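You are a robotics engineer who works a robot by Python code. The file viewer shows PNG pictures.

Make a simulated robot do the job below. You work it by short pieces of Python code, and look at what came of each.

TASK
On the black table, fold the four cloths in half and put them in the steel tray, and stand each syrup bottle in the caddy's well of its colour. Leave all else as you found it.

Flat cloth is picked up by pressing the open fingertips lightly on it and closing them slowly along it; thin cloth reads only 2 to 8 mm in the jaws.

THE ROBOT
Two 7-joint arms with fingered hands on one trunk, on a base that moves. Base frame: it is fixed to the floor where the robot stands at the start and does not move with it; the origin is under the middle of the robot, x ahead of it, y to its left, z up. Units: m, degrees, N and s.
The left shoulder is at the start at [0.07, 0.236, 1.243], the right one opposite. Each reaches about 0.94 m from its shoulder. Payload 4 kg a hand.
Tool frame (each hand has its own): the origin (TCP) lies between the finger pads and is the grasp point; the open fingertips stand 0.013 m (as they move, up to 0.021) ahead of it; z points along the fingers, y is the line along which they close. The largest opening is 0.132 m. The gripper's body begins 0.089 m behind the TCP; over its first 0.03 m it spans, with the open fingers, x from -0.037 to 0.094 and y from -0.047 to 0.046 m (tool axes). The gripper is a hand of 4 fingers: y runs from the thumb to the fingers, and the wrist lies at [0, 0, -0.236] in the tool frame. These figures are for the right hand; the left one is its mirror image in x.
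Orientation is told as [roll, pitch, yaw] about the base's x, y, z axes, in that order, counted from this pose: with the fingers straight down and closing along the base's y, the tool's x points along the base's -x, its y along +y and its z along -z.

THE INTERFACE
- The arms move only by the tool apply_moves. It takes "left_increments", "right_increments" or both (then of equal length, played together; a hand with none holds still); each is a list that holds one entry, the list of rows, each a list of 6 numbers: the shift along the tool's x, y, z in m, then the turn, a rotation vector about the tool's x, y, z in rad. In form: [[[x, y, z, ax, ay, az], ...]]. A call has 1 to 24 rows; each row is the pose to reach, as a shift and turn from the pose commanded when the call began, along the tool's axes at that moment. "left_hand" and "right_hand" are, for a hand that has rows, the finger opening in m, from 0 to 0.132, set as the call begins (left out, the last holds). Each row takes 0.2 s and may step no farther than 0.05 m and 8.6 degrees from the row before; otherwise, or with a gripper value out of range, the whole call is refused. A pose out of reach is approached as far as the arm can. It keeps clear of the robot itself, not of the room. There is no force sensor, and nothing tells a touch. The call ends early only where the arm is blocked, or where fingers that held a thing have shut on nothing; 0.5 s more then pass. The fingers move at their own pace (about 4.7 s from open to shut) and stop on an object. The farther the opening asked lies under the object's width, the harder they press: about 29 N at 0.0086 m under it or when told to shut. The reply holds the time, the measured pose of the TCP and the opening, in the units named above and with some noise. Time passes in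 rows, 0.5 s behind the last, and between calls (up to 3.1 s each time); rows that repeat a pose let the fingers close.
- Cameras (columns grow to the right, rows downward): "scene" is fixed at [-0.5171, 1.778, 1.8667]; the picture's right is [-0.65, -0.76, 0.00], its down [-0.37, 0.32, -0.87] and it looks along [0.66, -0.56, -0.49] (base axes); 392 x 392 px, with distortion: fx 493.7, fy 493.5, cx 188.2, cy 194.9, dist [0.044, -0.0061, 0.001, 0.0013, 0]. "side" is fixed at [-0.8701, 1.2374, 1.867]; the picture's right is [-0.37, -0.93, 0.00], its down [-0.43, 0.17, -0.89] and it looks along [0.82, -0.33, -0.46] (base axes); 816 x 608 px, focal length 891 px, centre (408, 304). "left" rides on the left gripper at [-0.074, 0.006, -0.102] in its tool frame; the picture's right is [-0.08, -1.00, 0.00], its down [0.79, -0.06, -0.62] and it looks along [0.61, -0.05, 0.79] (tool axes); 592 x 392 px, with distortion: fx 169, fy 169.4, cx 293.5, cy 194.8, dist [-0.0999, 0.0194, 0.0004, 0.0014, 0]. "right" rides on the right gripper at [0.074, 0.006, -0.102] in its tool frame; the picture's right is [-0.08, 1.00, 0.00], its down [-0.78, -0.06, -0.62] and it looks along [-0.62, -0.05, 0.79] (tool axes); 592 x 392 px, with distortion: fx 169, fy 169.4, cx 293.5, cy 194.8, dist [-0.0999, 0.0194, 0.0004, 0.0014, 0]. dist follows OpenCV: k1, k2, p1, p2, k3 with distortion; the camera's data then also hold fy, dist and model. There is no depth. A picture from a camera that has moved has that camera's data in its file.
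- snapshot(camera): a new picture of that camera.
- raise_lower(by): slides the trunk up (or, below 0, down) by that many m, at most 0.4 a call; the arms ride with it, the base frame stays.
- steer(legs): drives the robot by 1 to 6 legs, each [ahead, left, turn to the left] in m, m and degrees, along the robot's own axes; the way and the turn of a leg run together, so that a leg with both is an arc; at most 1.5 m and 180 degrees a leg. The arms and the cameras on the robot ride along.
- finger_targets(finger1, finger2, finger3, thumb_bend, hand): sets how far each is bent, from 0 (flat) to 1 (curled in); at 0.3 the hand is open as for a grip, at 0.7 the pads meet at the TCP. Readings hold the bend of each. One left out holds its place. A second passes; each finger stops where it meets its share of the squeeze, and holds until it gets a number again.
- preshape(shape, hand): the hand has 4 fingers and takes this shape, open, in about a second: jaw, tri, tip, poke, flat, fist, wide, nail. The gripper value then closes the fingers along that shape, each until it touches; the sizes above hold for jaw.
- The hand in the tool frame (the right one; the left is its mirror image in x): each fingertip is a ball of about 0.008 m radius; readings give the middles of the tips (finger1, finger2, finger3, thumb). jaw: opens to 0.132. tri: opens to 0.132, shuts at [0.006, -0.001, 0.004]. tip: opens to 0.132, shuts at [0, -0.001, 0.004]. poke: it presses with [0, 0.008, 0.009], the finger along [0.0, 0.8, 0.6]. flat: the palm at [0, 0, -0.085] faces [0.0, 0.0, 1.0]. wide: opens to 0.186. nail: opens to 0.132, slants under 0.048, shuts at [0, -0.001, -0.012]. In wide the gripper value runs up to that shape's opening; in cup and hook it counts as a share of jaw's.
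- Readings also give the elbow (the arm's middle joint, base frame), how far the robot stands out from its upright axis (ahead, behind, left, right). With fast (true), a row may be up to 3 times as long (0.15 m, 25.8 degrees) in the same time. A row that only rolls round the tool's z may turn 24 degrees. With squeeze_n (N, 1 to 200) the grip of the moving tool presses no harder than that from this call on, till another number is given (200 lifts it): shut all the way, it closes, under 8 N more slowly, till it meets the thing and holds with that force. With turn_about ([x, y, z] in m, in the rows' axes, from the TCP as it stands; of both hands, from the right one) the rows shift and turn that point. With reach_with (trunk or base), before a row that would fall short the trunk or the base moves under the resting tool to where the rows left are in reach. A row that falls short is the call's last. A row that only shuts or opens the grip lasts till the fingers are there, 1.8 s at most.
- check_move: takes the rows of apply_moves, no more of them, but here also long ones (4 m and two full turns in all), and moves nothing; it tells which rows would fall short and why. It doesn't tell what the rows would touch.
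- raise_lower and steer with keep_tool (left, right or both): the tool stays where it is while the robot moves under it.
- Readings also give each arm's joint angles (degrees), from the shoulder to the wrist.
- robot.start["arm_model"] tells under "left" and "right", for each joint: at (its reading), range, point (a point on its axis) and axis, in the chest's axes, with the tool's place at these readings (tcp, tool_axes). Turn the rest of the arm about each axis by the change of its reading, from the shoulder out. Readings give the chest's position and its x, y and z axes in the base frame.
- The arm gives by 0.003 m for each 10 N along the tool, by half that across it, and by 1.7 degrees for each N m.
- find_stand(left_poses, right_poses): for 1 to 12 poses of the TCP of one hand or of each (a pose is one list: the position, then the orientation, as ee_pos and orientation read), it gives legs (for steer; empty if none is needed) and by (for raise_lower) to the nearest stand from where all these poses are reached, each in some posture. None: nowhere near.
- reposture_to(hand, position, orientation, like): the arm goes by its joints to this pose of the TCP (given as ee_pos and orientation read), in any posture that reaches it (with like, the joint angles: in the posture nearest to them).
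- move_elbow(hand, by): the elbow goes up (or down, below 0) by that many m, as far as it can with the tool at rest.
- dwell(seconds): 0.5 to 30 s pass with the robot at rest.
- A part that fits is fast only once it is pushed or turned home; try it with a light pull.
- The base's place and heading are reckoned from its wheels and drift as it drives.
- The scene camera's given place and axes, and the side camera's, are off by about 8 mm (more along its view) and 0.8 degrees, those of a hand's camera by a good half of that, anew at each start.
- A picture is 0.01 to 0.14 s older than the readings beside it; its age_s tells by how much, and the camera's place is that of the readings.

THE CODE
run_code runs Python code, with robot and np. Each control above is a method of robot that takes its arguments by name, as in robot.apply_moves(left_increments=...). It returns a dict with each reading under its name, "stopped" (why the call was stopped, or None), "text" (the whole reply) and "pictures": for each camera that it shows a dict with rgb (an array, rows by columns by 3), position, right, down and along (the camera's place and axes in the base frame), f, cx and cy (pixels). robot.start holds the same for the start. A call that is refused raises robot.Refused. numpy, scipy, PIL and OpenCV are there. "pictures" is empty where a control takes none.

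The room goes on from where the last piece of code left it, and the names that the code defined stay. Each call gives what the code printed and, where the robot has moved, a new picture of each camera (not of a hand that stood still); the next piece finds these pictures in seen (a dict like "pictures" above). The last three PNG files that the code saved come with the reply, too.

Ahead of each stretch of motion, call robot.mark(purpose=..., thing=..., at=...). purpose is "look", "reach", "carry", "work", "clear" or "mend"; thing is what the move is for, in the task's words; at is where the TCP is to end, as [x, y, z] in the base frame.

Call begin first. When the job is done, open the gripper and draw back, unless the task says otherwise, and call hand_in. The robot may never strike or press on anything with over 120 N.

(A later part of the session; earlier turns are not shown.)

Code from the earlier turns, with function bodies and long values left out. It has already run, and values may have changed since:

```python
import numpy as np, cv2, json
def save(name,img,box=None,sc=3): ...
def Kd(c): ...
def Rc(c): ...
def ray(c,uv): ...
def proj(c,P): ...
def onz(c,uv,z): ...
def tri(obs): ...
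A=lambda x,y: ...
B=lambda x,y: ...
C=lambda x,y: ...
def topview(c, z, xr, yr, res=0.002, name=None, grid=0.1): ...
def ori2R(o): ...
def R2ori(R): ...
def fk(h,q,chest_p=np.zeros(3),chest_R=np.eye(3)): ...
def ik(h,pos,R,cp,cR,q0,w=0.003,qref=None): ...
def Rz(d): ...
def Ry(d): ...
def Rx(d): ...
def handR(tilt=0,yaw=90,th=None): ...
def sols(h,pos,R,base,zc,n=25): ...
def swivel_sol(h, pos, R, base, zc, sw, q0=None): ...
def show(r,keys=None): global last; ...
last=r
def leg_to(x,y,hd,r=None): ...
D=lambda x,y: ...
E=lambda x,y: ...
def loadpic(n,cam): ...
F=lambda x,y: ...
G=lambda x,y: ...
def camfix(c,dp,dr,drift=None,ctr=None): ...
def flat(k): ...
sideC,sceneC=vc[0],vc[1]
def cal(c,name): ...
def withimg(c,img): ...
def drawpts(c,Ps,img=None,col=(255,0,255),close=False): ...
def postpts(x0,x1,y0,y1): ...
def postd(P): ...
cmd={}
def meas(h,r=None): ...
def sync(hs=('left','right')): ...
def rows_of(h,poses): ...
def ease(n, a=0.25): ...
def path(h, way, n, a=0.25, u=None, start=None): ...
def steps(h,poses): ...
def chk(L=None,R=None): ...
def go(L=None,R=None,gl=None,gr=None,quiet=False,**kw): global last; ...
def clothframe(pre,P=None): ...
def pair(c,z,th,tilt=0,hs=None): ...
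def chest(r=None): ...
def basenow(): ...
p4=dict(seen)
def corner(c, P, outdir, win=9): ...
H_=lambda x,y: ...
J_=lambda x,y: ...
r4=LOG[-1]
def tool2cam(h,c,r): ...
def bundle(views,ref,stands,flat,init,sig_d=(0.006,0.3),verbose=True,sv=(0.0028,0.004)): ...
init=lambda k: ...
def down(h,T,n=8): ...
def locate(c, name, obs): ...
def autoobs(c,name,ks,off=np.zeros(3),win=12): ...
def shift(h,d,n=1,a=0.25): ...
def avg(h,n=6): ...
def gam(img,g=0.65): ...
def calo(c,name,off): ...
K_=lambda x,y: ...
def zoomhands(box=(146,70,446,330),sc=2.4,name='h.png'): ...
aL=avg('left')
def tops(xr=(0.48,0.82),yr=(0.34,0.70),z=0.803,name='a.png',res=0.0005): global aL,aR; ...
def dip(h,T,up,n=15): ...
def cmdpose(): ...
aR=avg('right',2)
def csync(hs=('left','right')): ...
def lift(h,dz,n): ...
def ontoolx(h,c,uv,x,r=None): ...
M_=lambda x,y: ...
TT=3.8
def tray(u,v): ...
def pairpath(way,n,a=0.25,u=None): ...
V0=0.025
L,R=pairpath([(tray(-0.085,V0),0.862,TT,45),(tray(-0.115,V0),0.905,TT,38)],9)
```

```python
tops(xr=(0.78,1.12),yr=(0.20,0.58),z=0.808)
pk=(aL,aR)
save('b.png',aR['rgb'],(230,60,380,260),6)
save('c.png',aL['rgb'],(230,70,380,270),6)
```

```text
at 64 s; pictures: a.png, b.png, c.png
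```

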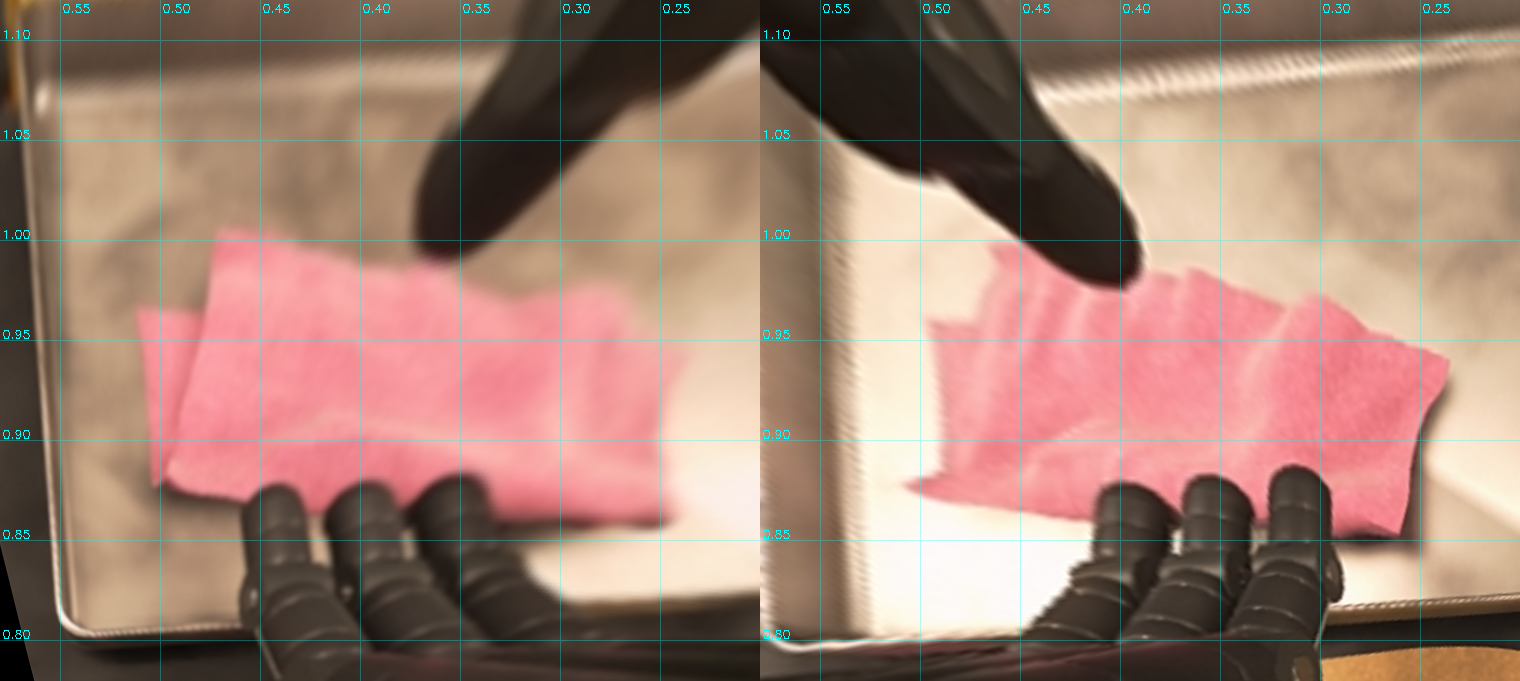

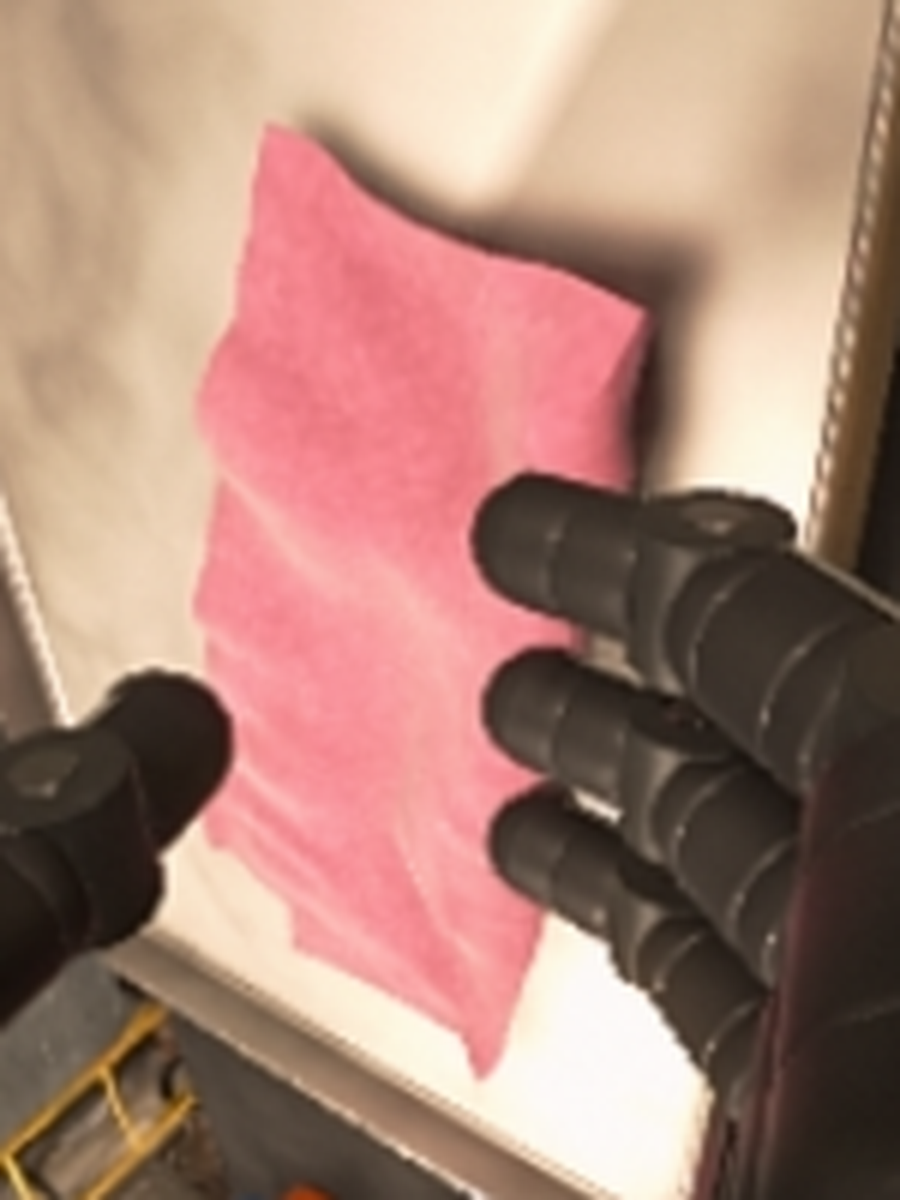

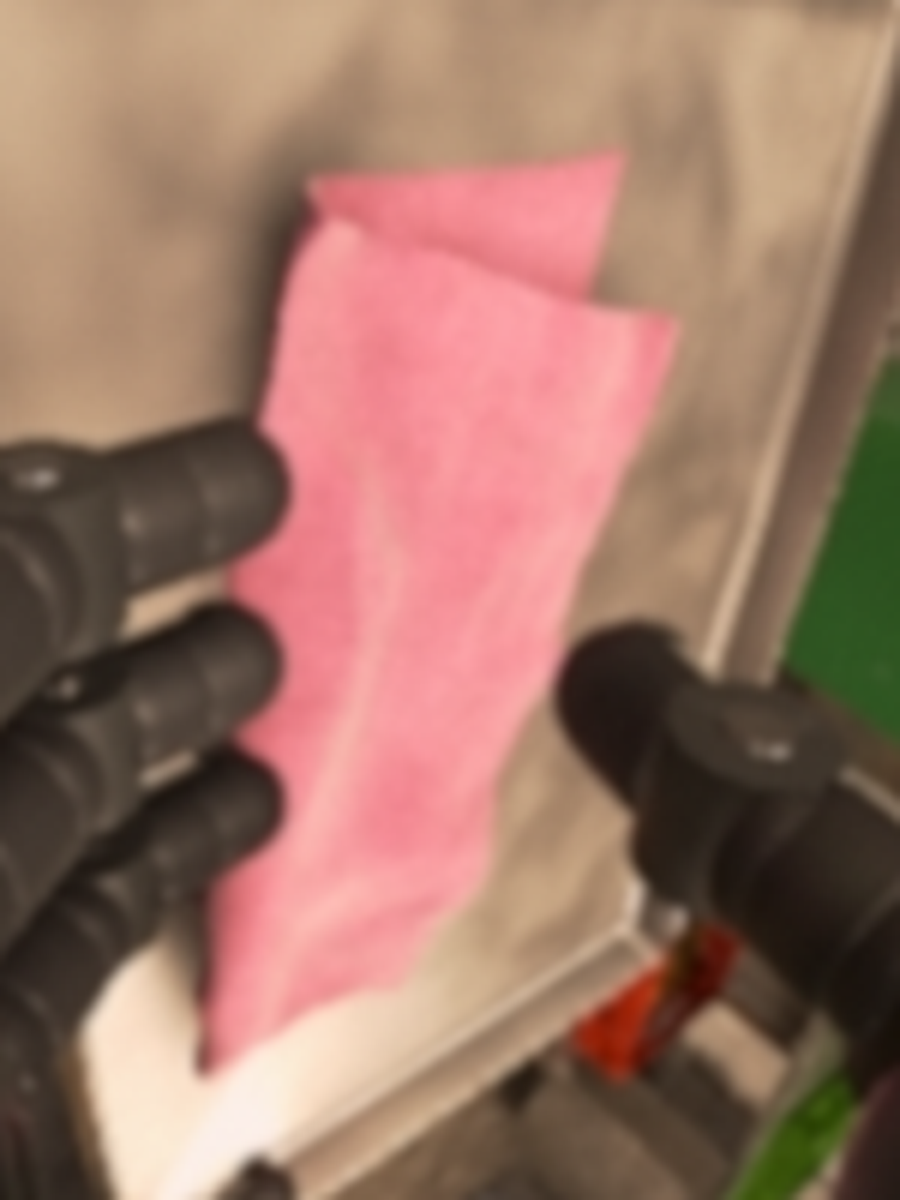

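```python
tasks={'pinch':((0.975,0.445,0.815),(0.92,0.26,0.815),0),'hang':((0.95,0.49,1.05),(0.96,0.29,1.05),15),'mid':((0.84,0.49,0.92),(0.85,0.29,0.92),10),'far':((1.045,0.48,0.9),(1.055,0.30,0.9),45),'tan':((0.663,0.331,0.812),(0.665,0.147,0.812),0)}
def evalstand(base,zc,tasks):
    s=''
    for k,(pl,pr,t) in tasks.items():
        q,P,e=swivel_sol('right',np.array(pr),handR(t),base,zc,28)
        ql,Pl,el=swivel_sol('left',np.array(pl),handR(t),base,zc,15,q0=[70,20,-100,80,-60,-10,-20])
        s+='\n    %-5s d=%.3f eR=%.3f %s eL=%.3f %s'%(k,postd(P),e,q.round(),el,ql.round())
    print(base,zc,s)
for base,zc in [((0.40,0.70,-30),1.27),((0.40,0.68,-26),1.27),((0.42,0.70,-34),1.27),((0.38,0.70,-28),1.22),((0.42,0.72,-30),1.27)]:
    evalstand(base,zc,tasks)
```

```text
(0.4, 0.7, -30) 1.27 
    pinch d=0.275 eR=0.000 [  84.    0. -120.   34.  -67.   21.  -84.] eL=0.000 [  83.    4. -108.   50.  -71.    6.   -8.]
    hang  d=0.210 eR=0.000 [ 111.   14. -116.   69.  -63.   21.  -64.] eL=0.000 [ 112.   16. -106.   92.  -84.    6.   17.]
    mid   d=0.153 eR=0.000 [ 105.   26. -122.   92.  -56.    7.  -56.] eL=0.000 [  97.   12. -106.  103.  -80.   -5.   34.]
    far   d=0.183 eR=0.000 [  90.   18. -122.   71.  -19.   -8.  -67.] eL=0.000 [  87.    9. -110.   78.  -83.  -43.   18.]
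    tan   d=0.093 eR=0.000 [  96.   49. -127.   95.  -57.    1.  -79.] eL=0.000 [  84.  -22. -113.   66.  -69.    3.   34.]
(0.4, 0.68, -26) 1.27 
    pinch d=0.224 eR=0.000 [  87.    9. -121.   50.  -64.   17.  -74.] eL=0.000 [  83.    1. -109.   49.  -71.    7.  -10.]
    hang  d=0.181 eR=0.000 [ 114.   19. -117.   77.  -62.   19.  -58.] eL=0.000 [ 111.   14. -105.   92.  -84.    6.   15.]
    mid   d=0.129 eR=0.000 [ 107.   30. -123.   98.  -56.    5.  -52.] eL=0.000 [  97.   10. -106.  103.  -80.   -5.   32.]
    far   d=0.154 eR=0.000 [  92.   22. -123.   77.  -19.  -12.  -65.] eL=0.000 [  87.    7. -110.   78.  -81.  -43.   16.]
    tan   d=0.075 eR=0.000 [  98.   55. -130.  101.  -57.   -2.  -75.] eL=0.000 [  80.  -23. -108.   67.  -73.   -3.   30.]
(0.42, 0.7, -34) 1.27 
    pinch d=0.274 eR=0.000 [  84.   -3. -121.   36.  -66.   21.  -83.] eL=0.000 [  84.   13. -108.   64.  -70.    3.   -0.]
    hang  d=0.212 eR=0.000 [ 111.   11. -115.   70.  -63.   21.  -64.] eL=0.000 [ 114.   21. -107.  100.  -84.    7.   24.]
    mid   d=0.155 eR=0.000 [ 105.   22. -121.   93.  -56.    7.  -57.] eL=0.000 [  97.   16. -106.  109.  -81.   -6.   40.]
    far   d=0.184 eR=0.000 [  91.   14. -122.   71.  -19.   -8.  -67.] eL=0.000 [  91.   11. -117.   86.  -84.  -38.   30.]
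    tan   d=0.096 eR=0.000 [  96.   46. -127.   95.  -57.    1.  -80.] eL=0.000 [  84.  -19. -112.   72.  -69.    1.   40.]
(0.38, 0.7, -28) 1.22 
    pinch d=0.276 eR=0.000 [  88.    1. -119.   34.  -71.   23.  -85.] eL=0.000 [  87.    1. -107.   44.  -76.   10.  -13.]
    hang  d=0.228 eR=0.000 [ 114.   12. -115.   62.  -69.   25.  -68.] eL=0.000 [ 117.   12. -108.   85.  -84.   13.   11.]
    mid   d=0.159 eR=0.000 [ 110.   26. -121.   92.  -59.   12.  -56.] eL=0.000 [ 101.   12. -102.  100.  -83.    0.   29.]
    far   d=0.183 eR=0.000 [  96.   19. -121.   72.  -23.   -5.  -64.] eL=0.000 [  91.    8. -107.   77.  -83.  -39.   14.]
    tan   d=0.097 eR=0.000 [ 105.   51. -131.   98.  -60.    6.  -76.] eL=0.000 [  89.  -22. -108.   67.  -73.    6.   32.]
(0.42, 0.72, -30) 1.27 
    pinch d=0.261 eR=0.000 [  86.    7. -120.   43.  -65.   19.  -81.] eL=0.000 [  83.    1. -109.   50.  -71.    7.   -6.]
    hang  d=0.212 eR=0.000 [ 113.   18. -117.   74.  -62.   20.  -64.] eL=0.000 [ 112.   12. -106.   91.  -84.    7.   20.]
    mid   d=0.158 eR=0.000 [ 106.   30. -123.   95.  -55.    7.  -58.] eL=0.000 [  96.    8. -105.  101.  -80.   -4.   36.]
    far   d=0.184 eR=0.000 [  91.   22. -122.   74.  -18.   -8.  -68.] eL=0.000 [  87.    4. -111.   76.  -84.  -41.   22.]
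    tan   d=0.103 eR=0.000 [  97.   53. -128.   95.  -57.    1.  -83.] eL=0.005 [ 68. -23. -91.  56. -84. -21.  21.]
at 64 s; pictures: none, as the robot has not moved
```

```python
def basepts(P,r=None):
    x,y,h=(r or last)['robot x, y, heading'];return np.array(P)@Rz(h).T+[x,y,0]
def boxpts(x0,x1,y0,y1,zs): 
    return [[x,y,z] for z in zs for x in np.linspace(x0,x1,12) for y in(y0,y1)]+[[x,y,z] for z in zs for x in(x0,x1) for y in np.linspace(y0,y1,12)]
Pb=basepts(boxpts(-0.26,-0.10,-0.10,0.10,[0.86]))
sc_=withimg(sceneC,seen['scene']['rgb']);sd_=withimg(sideC,seen['side']['rgb'])
save('a.png',drawpts(sc_,Pb),(220,200,380,392),5)
save('b.png',drawpts(sd_,Pb),(330,400,560,608),4)
Pb4=basepts(boxpts(-0.26,-0.10,-0.10,0.10,[0.86,0.6,0.4]),r4)
save('c.png',drawpts(cal(p4['right'],'right'),Pb4),(380,110,592,392),4)
```

```text
at 64 s; pictures: a.png, b.png, c.png
```

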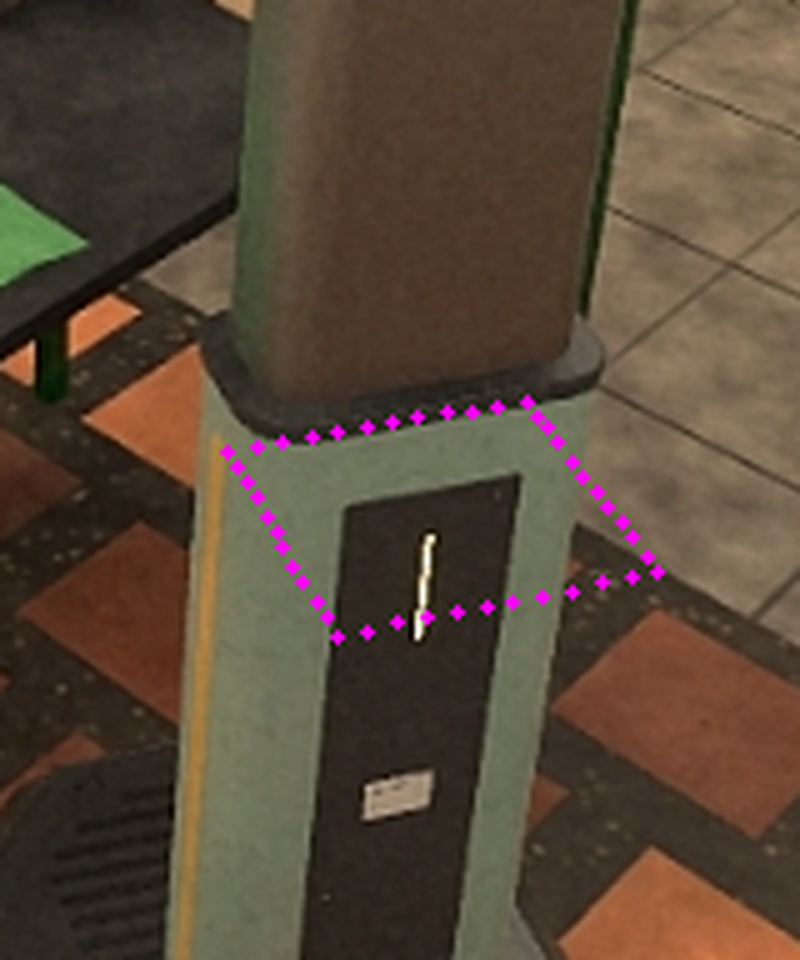

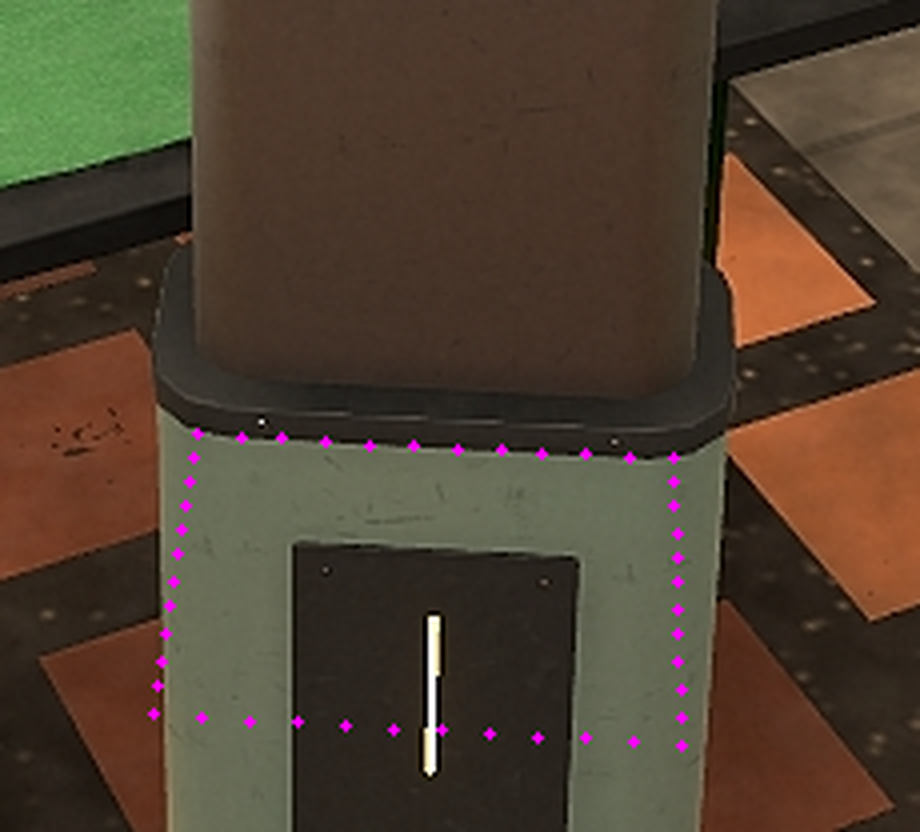

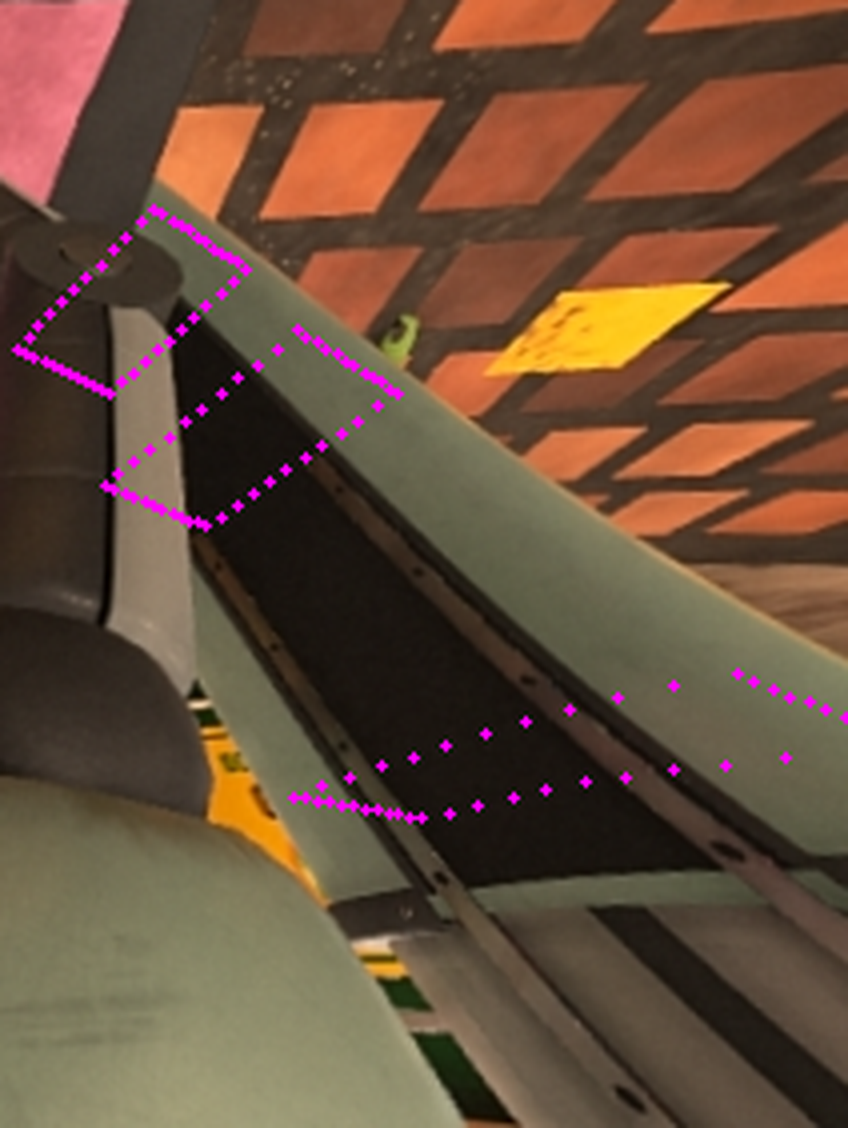

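```python
def tobase(P,r=None):
    x,y,h=(r or last)['robot x, y, heading'];return Rz(-h)@(P-[x,y,0])
c4=cal(p4['right'],'right')
P,e=tri([(c4,(380+340/4,110+935/4)),(sc_,(220+205/5,200+325/5)),(sd_,(330+180/4,400+250/4))]);print(tobase(P),e)
P,e=tri([(sc_,(220+430/5,200+535/5)),(sd_,(330+434/4,400+617/4))]);print('rear lamp',tobase(P),e)
# rails: symmetric about the middle plane
def rail(uv,x):
    o,v=ray(c4,uv);o=tobase(o,r4);v=Rz(25.7)@v;return o+v*(x-o[0])/v[0]
for x in(-0.04,-0.06,-0.08,-0.1): print(x,rail((380+440/4,110+880/4),x),rail((380+728/4,110+850/4),x),rail((380+270/4,110+800/4),x))
```

```text
[-0.0671  0.1065  0.9312] 0.002582113076969233
rear lamp [-0.1729 -0.0039  0.8331] 0.0005558742145964078
-0.04 [-0.04    0.0351  0.9191] [-0.04   -0.0547  0.9183] [-0.04    0.0864  0.8714]
-0.06 [-0.06    0.0424  0.9167] [-0.06   -0.0509  0.9159] [-0.06    0.0957  0.8671]
-0.08 [-0.08    0.0497  0.9143] [-0.08   -0.047   0.9134] [-0.08    0.105   0.8629]
-0.1 [-0.1     0.057   0.9119] [-0.1    -0.0432  0.911 ] [-0.1     0.1142  0.8586]
at 64 s; pictures: none, as the robot has not moved
```

```python
def viabase(T,new,dz=0,r=None):
    # pose now that becomes T after the base has gone to 'new' and the trunk has moved by dz
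    x,y,h=(r or last)['robot x, y, heading'];Z=Rz(h-new[2])
    return (Z@(T[0]-[new[0],new[1],dz])+[x,y,0],Z@T[1])
NEW=(0.395,0.70,-30)
TL=(np.array([0.965,0.455,0.885]),handR(0,90,-8));TR=(np.array([0.92,0.26,0.885]),handR(0,90,-8))
sync()
Lp=viabase(TL,NEW,-0.05);Rp=viabase(TR,NEW,-0.05);print(Lp[0],Rp[0])
L=path('left',[Lp],9);R=path('right',[Rp],9)
chk(L,R)
```

```text
[0.8716 0.5047 0.935 ] [0.8413 0.3069 0.935 ]
left 9 (np.float64(0.0089), np.float64(5.36))
right 9 (np.float64(0.0051), np.float64(5.35))
every row is in reach
left fingertips at the last pose, as now bent (base frame): [[0.849, 0.529, 0.929], [0.848, 0.506, 0.929], [0.846, 0.483, 0.929], [0.898, 0.503, 0.93]]
right fingertips at the last pose, as now bent (base frame): [[0.817, 0.286, 0.93], [0.818, 0.309, 0.93], [0.819, 0.332, 0.93], [0.868, 0.306, 0.931]]
at 64 s; pictures: scene, side
```

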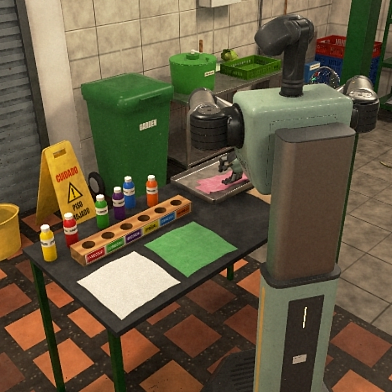

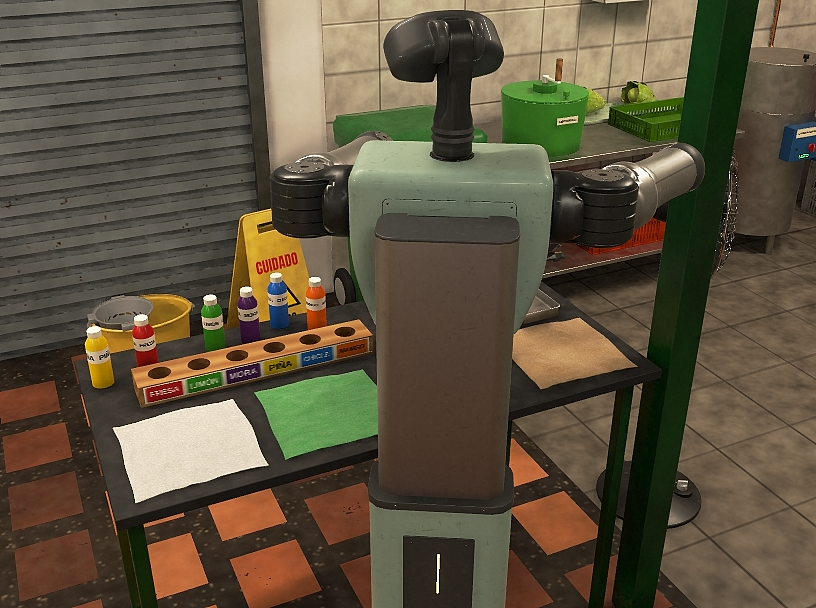

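```python
robot.mark(purpose='mend',thing='pink cloth',at=[0.94,0.36,0.885])
r=go(L,R,0.04,0.04)
pk2={h:avg(h,2) for h in('left','right')}
r=robot.steer(legs=[leg_to(*NEW)]);show(r)
r=robot.raise_lower(by=-0.05);show(r)
sync()
tops(xr=(0.78,1.12),yr=(0.20,0.58),z=0.808)
zoomhands(name='h1.png',box=(96,30,496,330),sc=1.8)
```

```text
left pos [0.8721 0.5048 0.9345] err mm [ 0.5  0.1 -0.5] ang [-0.   0.   0.3] w 0.0397 
    q [92.9, 9.0, -115.1, 66.6, -68.1, 12.0, -8.4] elb [0.7761, 0.7611, 1.346] 
    bend [0.58, 0.58, 0.58, 0.58] tips [[-0.0227, 0.0275, 0.0052], [0.0004, 0.0278, 0.005], [0.0235, 0.0278, 0.0053], [-0.0001, -0.03, 0.0049]]
right pos [0.8419 0.3078 0.9343] err mm [ 0.6  0.9 -0.7] ang [-0.1  0.2  0.3] w 0.0391 
    q [92.5, 4.3, -123.7, 47.8, -65.6, 23.6, -64.3] elb [0.561, 0.312, 1.3398] 
    bend [0.58, 0.58, 0.58, 0.58] tips [[0.0228, 0.028, 0.0047], [-0.0003, 0.0272, 0.0056], [-0.0223, 0.0273, 0.0048], [-0.0001, -0.0301, 0.0039]]
chest [0.2915, 0.7031, 1.3412] clock 66.6
clock 68.5
left_ee_pos [0.9668, 0.4553, 0.9342]
left_orientation [0.1, 0.0, 82.4]
left_grip_width 0.0397
left_joint angles [92.9, 9.0, -115.0, 66.7, -68.1, 11.9, -8.4]
left_elbow [0.8891, 0.7178, 1.3461]
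right_ee_pos [0.9226, 0.2609, 0.934]
right_orientation [0.2, 0.0, 82.4]
right_grip_width 0.0391
right_joint angles [92.6, 4.3, -123.7, 47.9, -65.6, 23.6, -64.3]
right_elbow [0.6421, 0.2861, 1.3399]
robot x, y, heading [0.392, 0.7007, -29.9]
chest position [0.4028, 0.6956, 1.3414]
clock 69.8
left_ee_pos [0.9661, 0.4559, 0.8854]
left_orientation [0.0, 0.0, 82.4]
left_grip_width 0.0397
left_joint angles [92.7, 9.1, -114.8, 66.5, -68.2, 11.7, -8.6]
left_elbow [0.889, 0.718, 1.296]
right_ee_pos [0.9219, 0.2611, 0.8849]
right_orientation [0.2, 0.1, 82.4]
right_grip_width 0.0391
right_joint angles [92.3, 4.1, -123.5, 47.3, -65.7, 23.6, -64.6]
right_elbow [0.643, 0.287, 1.2891]
robot x, y, heading [0.3919, 0.7007, -29.9]
chest position [0.4013, 0.6963, 1.2926]
at 70 s; pictures: scene, right, left, side, a.png, h1.png
```

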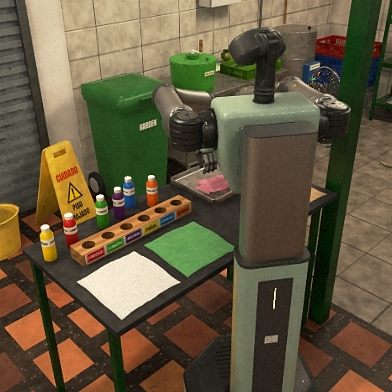

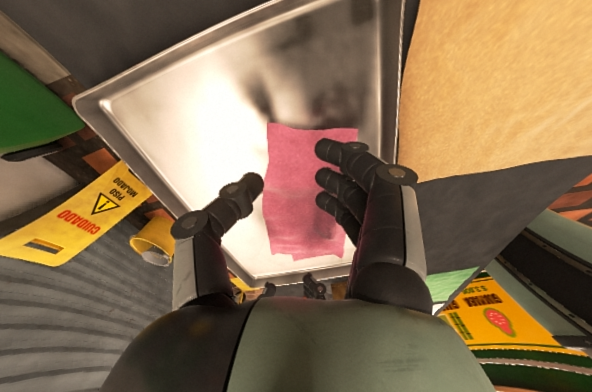

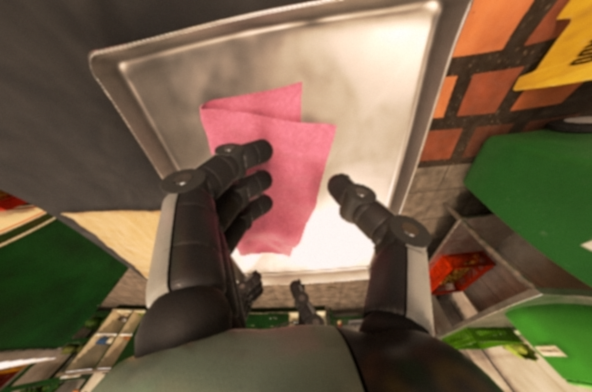

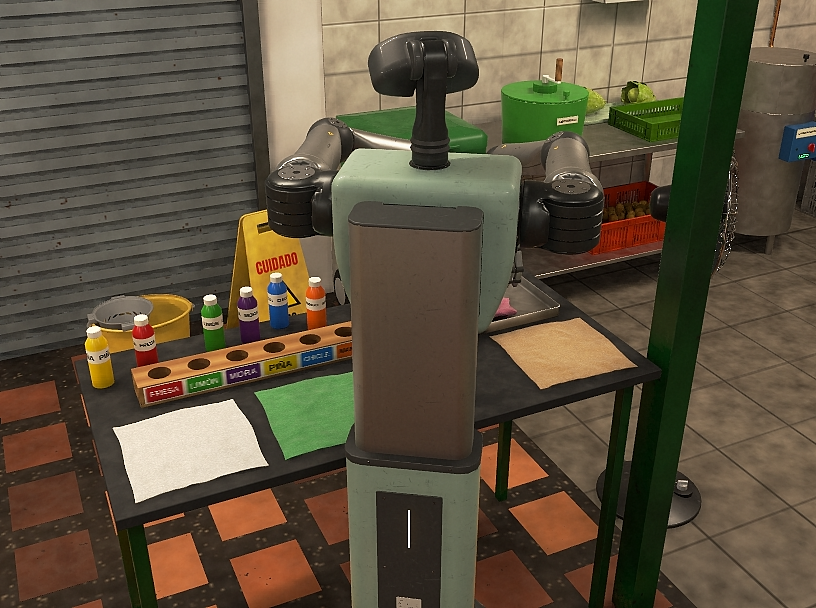

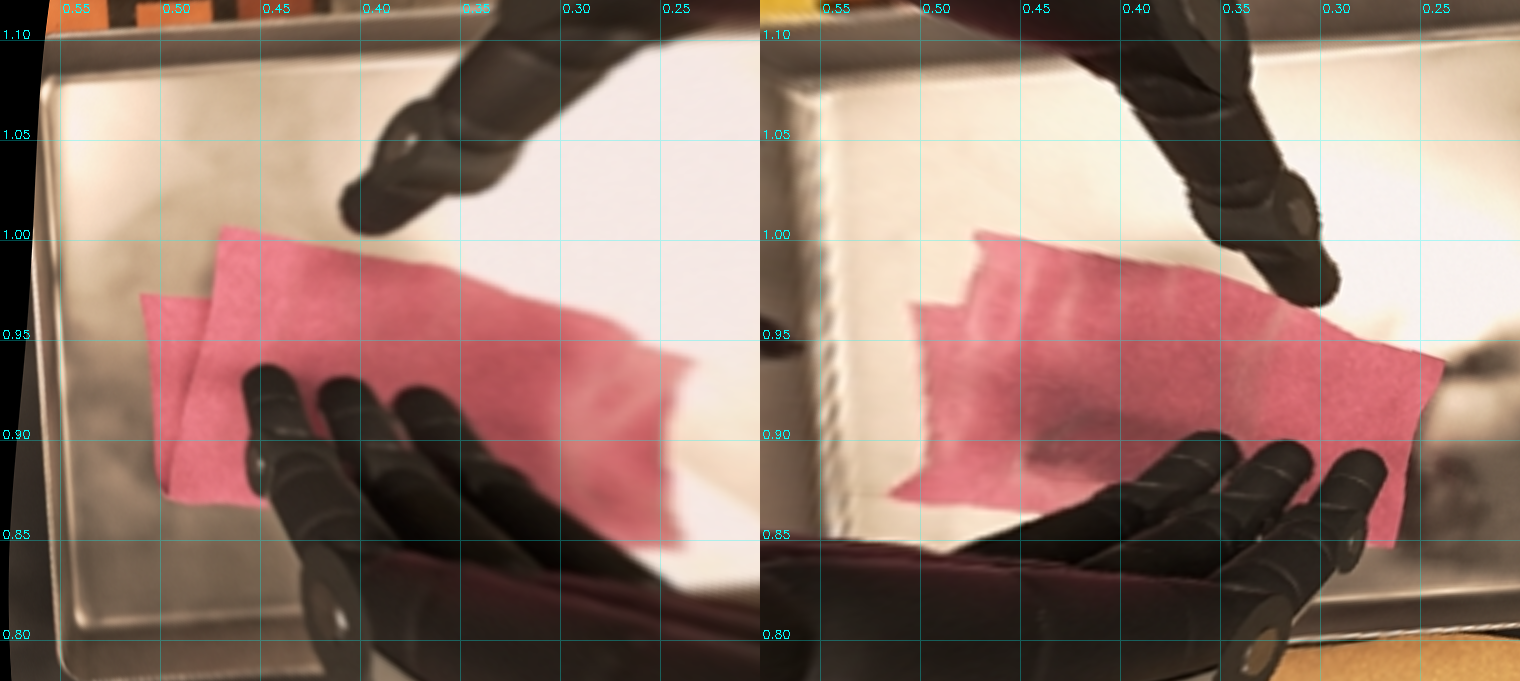

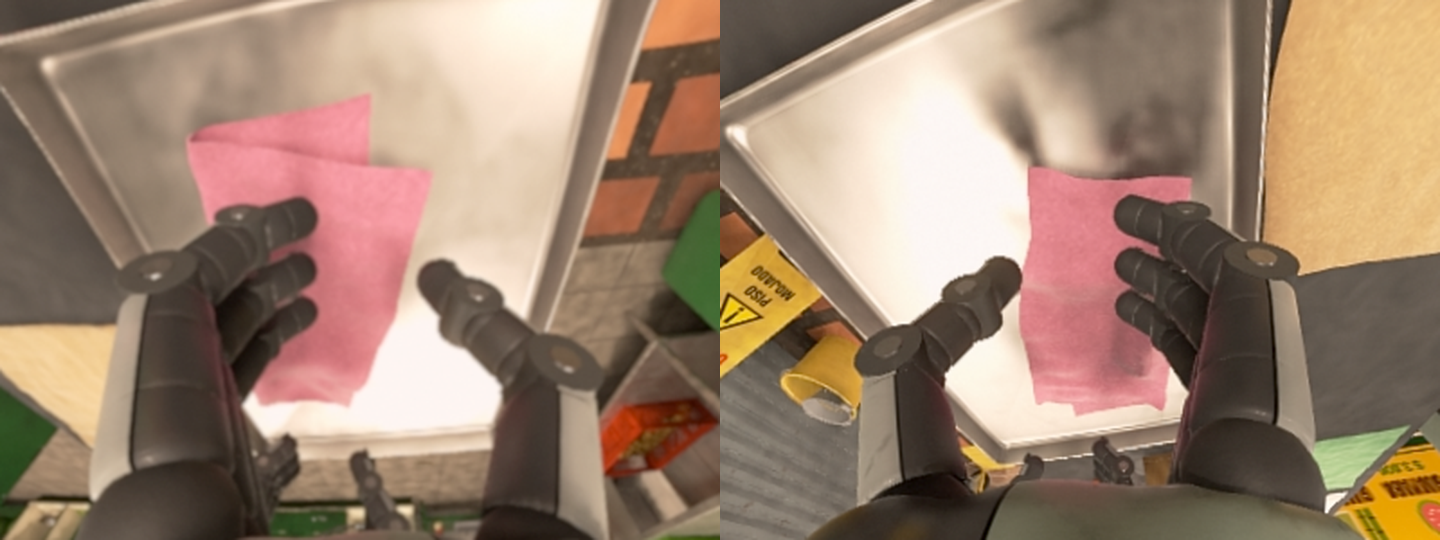

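```python
robot.mark(purpose='mend',thing='pink cloth',at=[0.94,0.356,0.814])
Lt=(np.array([0.9715,0.455,0.8145]),handR(-3,90,-11));Rt=(np.array([0.912,0.257,0.8145]),handR(-3,90,-11))
L=down('left',Lt,9);R=down('right',Rt,9)
r=go(L,R,0.029,0.032,squeeze_n=20)
tops(xr=(0.82,1.06),yr=(0.20,0.54),z=0.805)
zoomhands(name='h1.png')
```

```text
left pos [0.9719 0.4542 0.8177] err mm [ 0.4 -0.8  3.2] ang [-0.4 -0.2  0. ] w 0.0291 
    q [85.1, 3.6, -119.4, 52.1, -63.5, 16.2, -18.3] elb [0.8709, 0.6921, 1.2479] 
    bend [0.61, 0.61, 0.61, 0.61] tips [[-0.0224, 0.0219, 0.006], [0.0002, 0.0234, 0.0057], [0.0236, 0.0227, 0.0047], [-0.0001, -0.0237, 0.0034]]
right pos [0.916  0.2561 0.8211] err mm [ 4.  -0.9  6.6] ang [-0.3 -0.8 -0.1] w 0.0329 
    q [83.1, -3.1, -130.7, 30.3, -62.8, 30.4, -66.0] elb [0.6562, 0.327, 1.2311] 
    bend [0.6, 0.6, 0.6, 0.6] tips [[0.0233, 0.0242, 0.0044], [0.0, 0.024, 0.0053], [-0.0234, 0.0239, 0.0046], [-0.0003, -0.0229, 0.0015]]
chest [0.3989, 0.6975, 1.2926] clock 72.0
at 72 s; pictures: scene, right, left, side, a.png, h1.png
```

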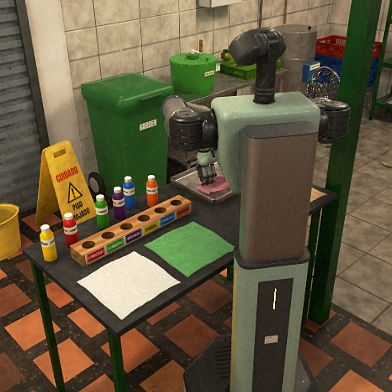

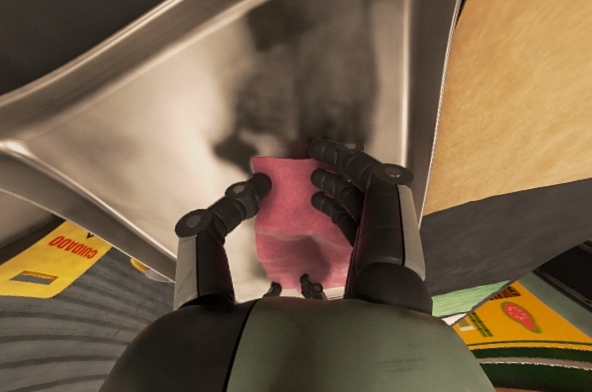

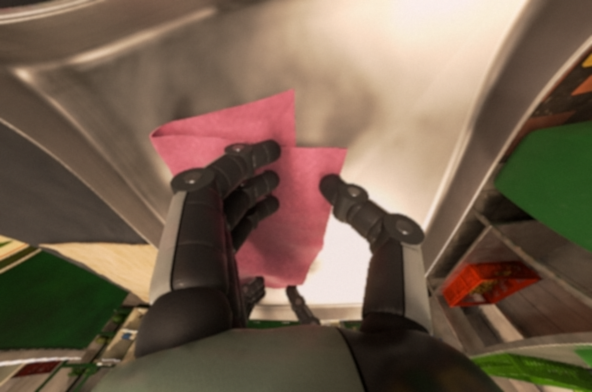

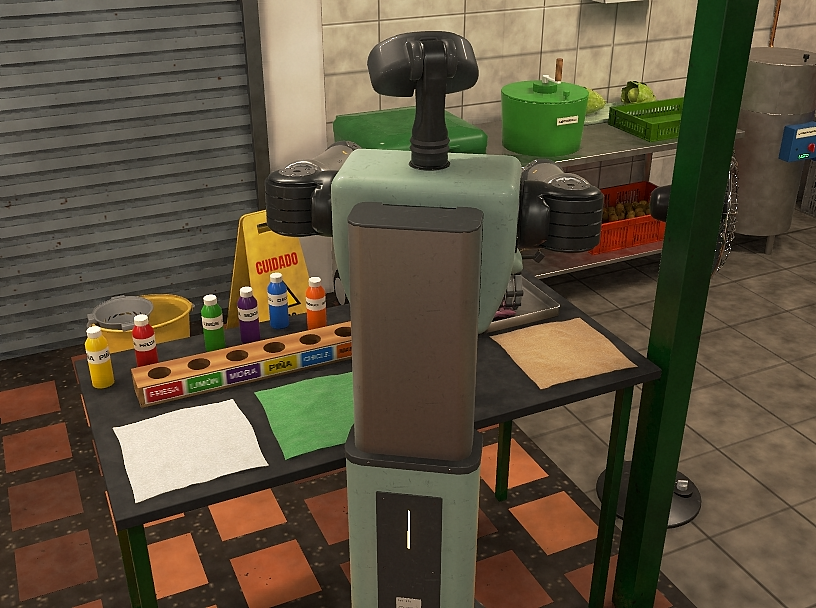

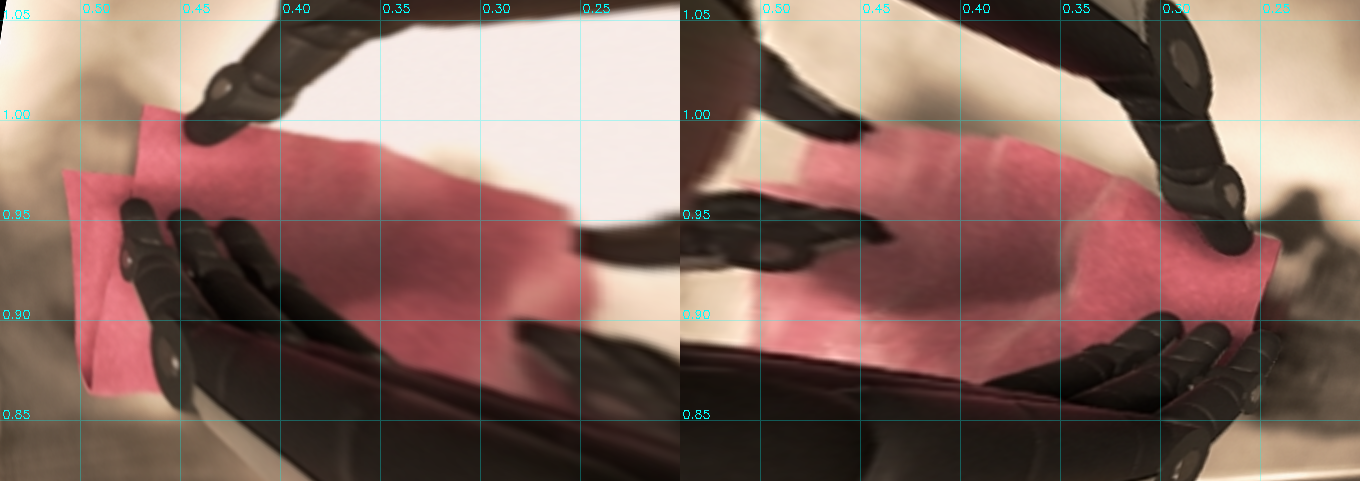

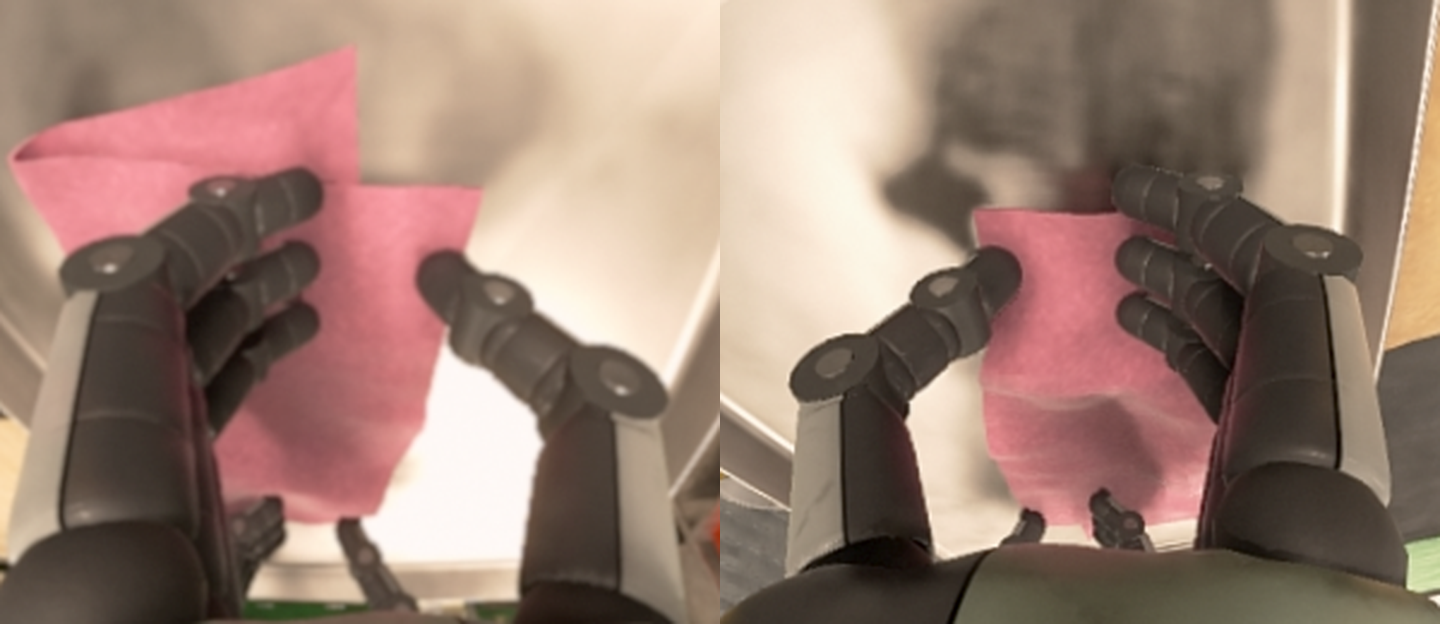

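```python
robot.mark(purpose='mend',thing='pink cloth',at=[0.94,0.356,0.816])
L=path('left',[(cmd['left'][0]+[-0.004,0.001,-0.0005],cmd['left'][1])],9,a=0.05)
R=path('right',[(cmd['right'][0]+[0.001,0,0.002],cmd['right'][1])],2);R+=[R[-1]]*7
r=go(L,R,0.0,0.0,squeeze_n=7)
zoomhands(name='h1.png')
```

```text
left pos [0.9689 0.4544 0.8183] err mm [ 1.4 -1.6  4.3] ang [-0.3 -0.   0. ] w 0.0 
    q [85.3, 4.0, -119.1, 53.2, -63.6, 15.9, -17.8] elb [0.8731, 0.6931, 1.249] 
    bend [0.73, 0.7, 0.73, 0.7] tips [[-0.0236, 0.001, 0.0037], [0.0001, 0.0078, 0.0059], [0.023, -0.0004, 0.0048], [0.0003, -0.0098, 0.0037]]
right pos [0.9157 0.2566 0.8217] err mm [ 2.7 -0.4  5.2] ang [ 0.  -0.3 -0. ] w 0.0 
    q [83.0, -3.9, -131.9, 29.0, -63.0, 32.2, -66.2] elb [0.6583, 0.3311, 1.23] 
    bend [0.72, 0.69, 0.72, 0.69] tips [[0.0228, 0.0027, 0.0045], [0.0002, 0.0089, 0.0063], [-0.0227, 0.0018, 0.0048], [-0.0003, -0.0102, 0.0031]]
chest [0.3992, 0.6973, 1.2925] clock 74.3
at 74 s; pictures: scene, right, left, side, h1.png
```

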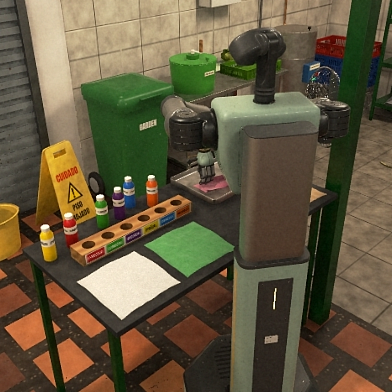

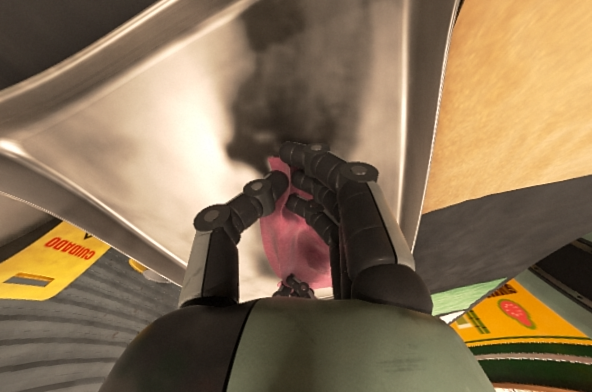

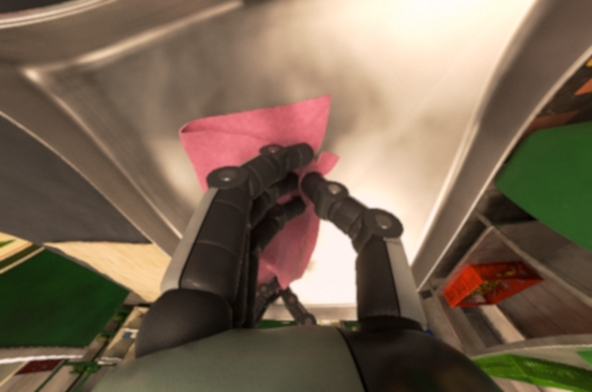

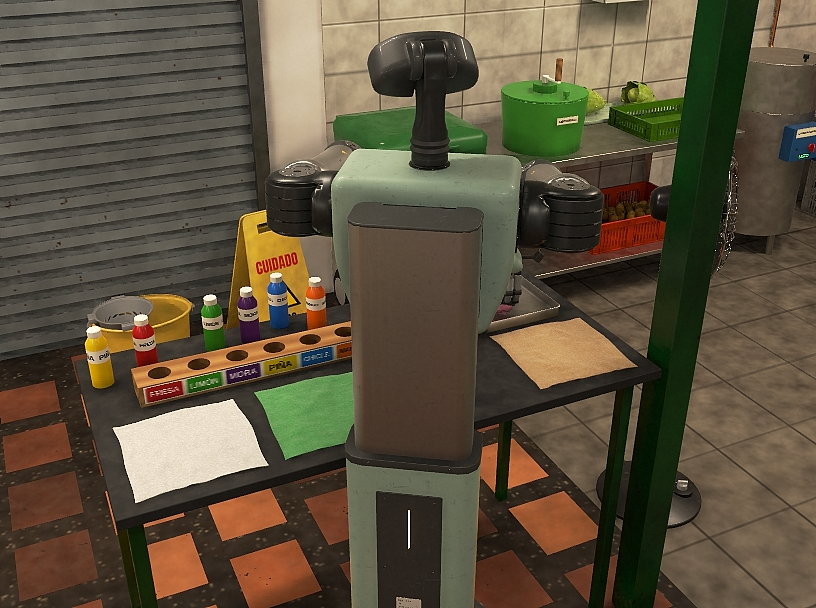

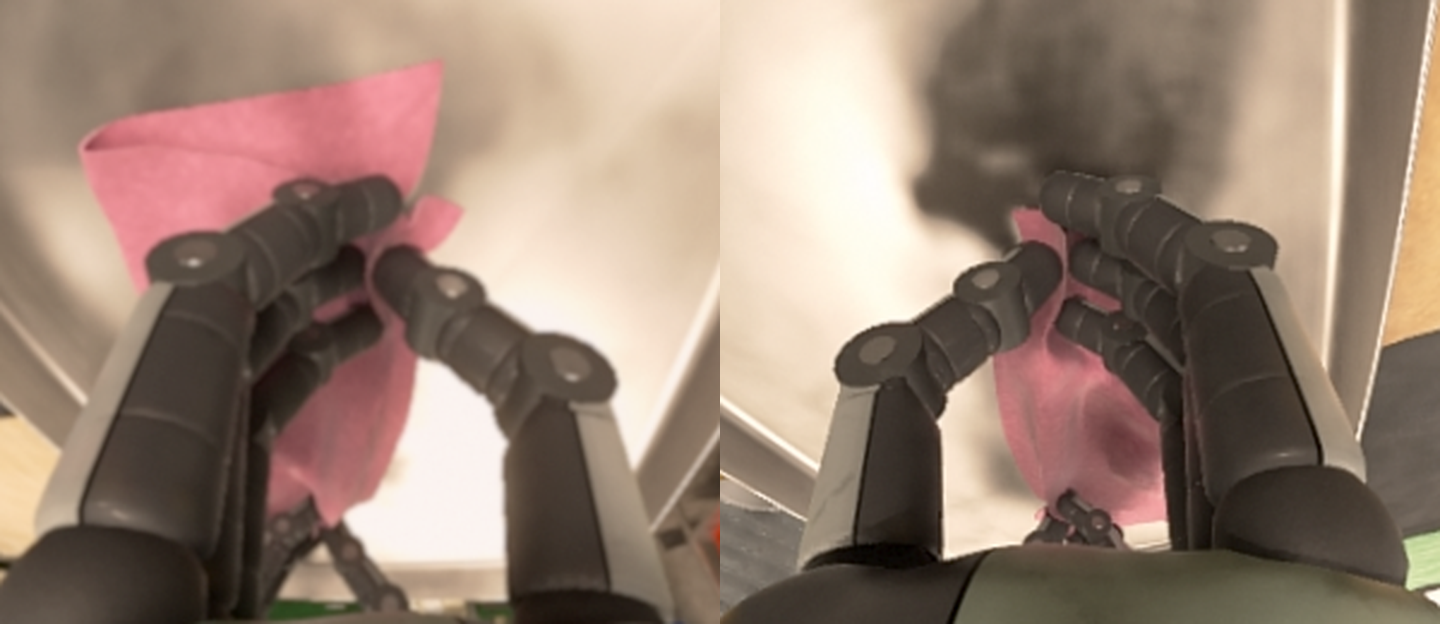

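```python
robot.mark(purpose='mend',thing='pink cloth',at=[0.925,0.37,0.91])
HS=0.097
Lp,Rp=pair((0.92,0.365),0.905,-6)
def lift2(h,T,n):
    p,R=cmd[h]
    return path(h,[(p+[0,0,0.02],R),T],n,a=0.35,u=np.array([0,0.25,1]))
print(np.linalg.norm(meas('left')[0]-meas('right')[0]))
HS=0.102
Lp,Rp=pair((0.92,0.365),0.905,-6)
r=go(lift2('left',Lp,10),lift2('right',Rp,10))
zoomhands(name='h1.png',box=(96,30,496,330),sc=1.8)
save('c.png',avg('scene',2)['rgb'],(160,125,270,215),8)
```

```text
0.2048576090849447
left pos [0.931  0.4661 0.9043] err mm [ 0.3 -0.3 -0.7] ang [-0.2 -0.1  0. ] w 0.0 
    q [93.8, 13.0, -110.3, 77.9, -71.4, 7.3, -0.7] elb [0.8979, 0.74, 1.304] 
    bend [0.73, 0.69, 0.73, 0.7] tips [[-0.0236, 0.001, 0.0037], [0.0006, 0.0087, 0.0063], [0.0231, -0.0005, 0.0043], [-0.0004, -0.0079, 0.0042]]
right pos [0.9087 0.2631 0.9051] err mm [-0.6 -0.5  0.1] ang [-0.1 -0.1  0. ] w 0.0 
    q [95.2, 8.7, -120.4, 56.2, -67.2, 20.0, -63.6] elb [0.628, 0.2642, 1.3078] 
    bend [0.73, 0.69, 0.74, 0.69] tips [[0.0233, 0.0013, 0.0037], [0.0002, 0.0089, 0.0063], [-0.0233, -0.0012, 0.0036], [0.0, -0.0084, 0.0032]]
chest [0.4013, 0.6959, 1.2924] clock 77.0
at 77 s; pictures: scene, right, left, side, h1.png, c.png
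```

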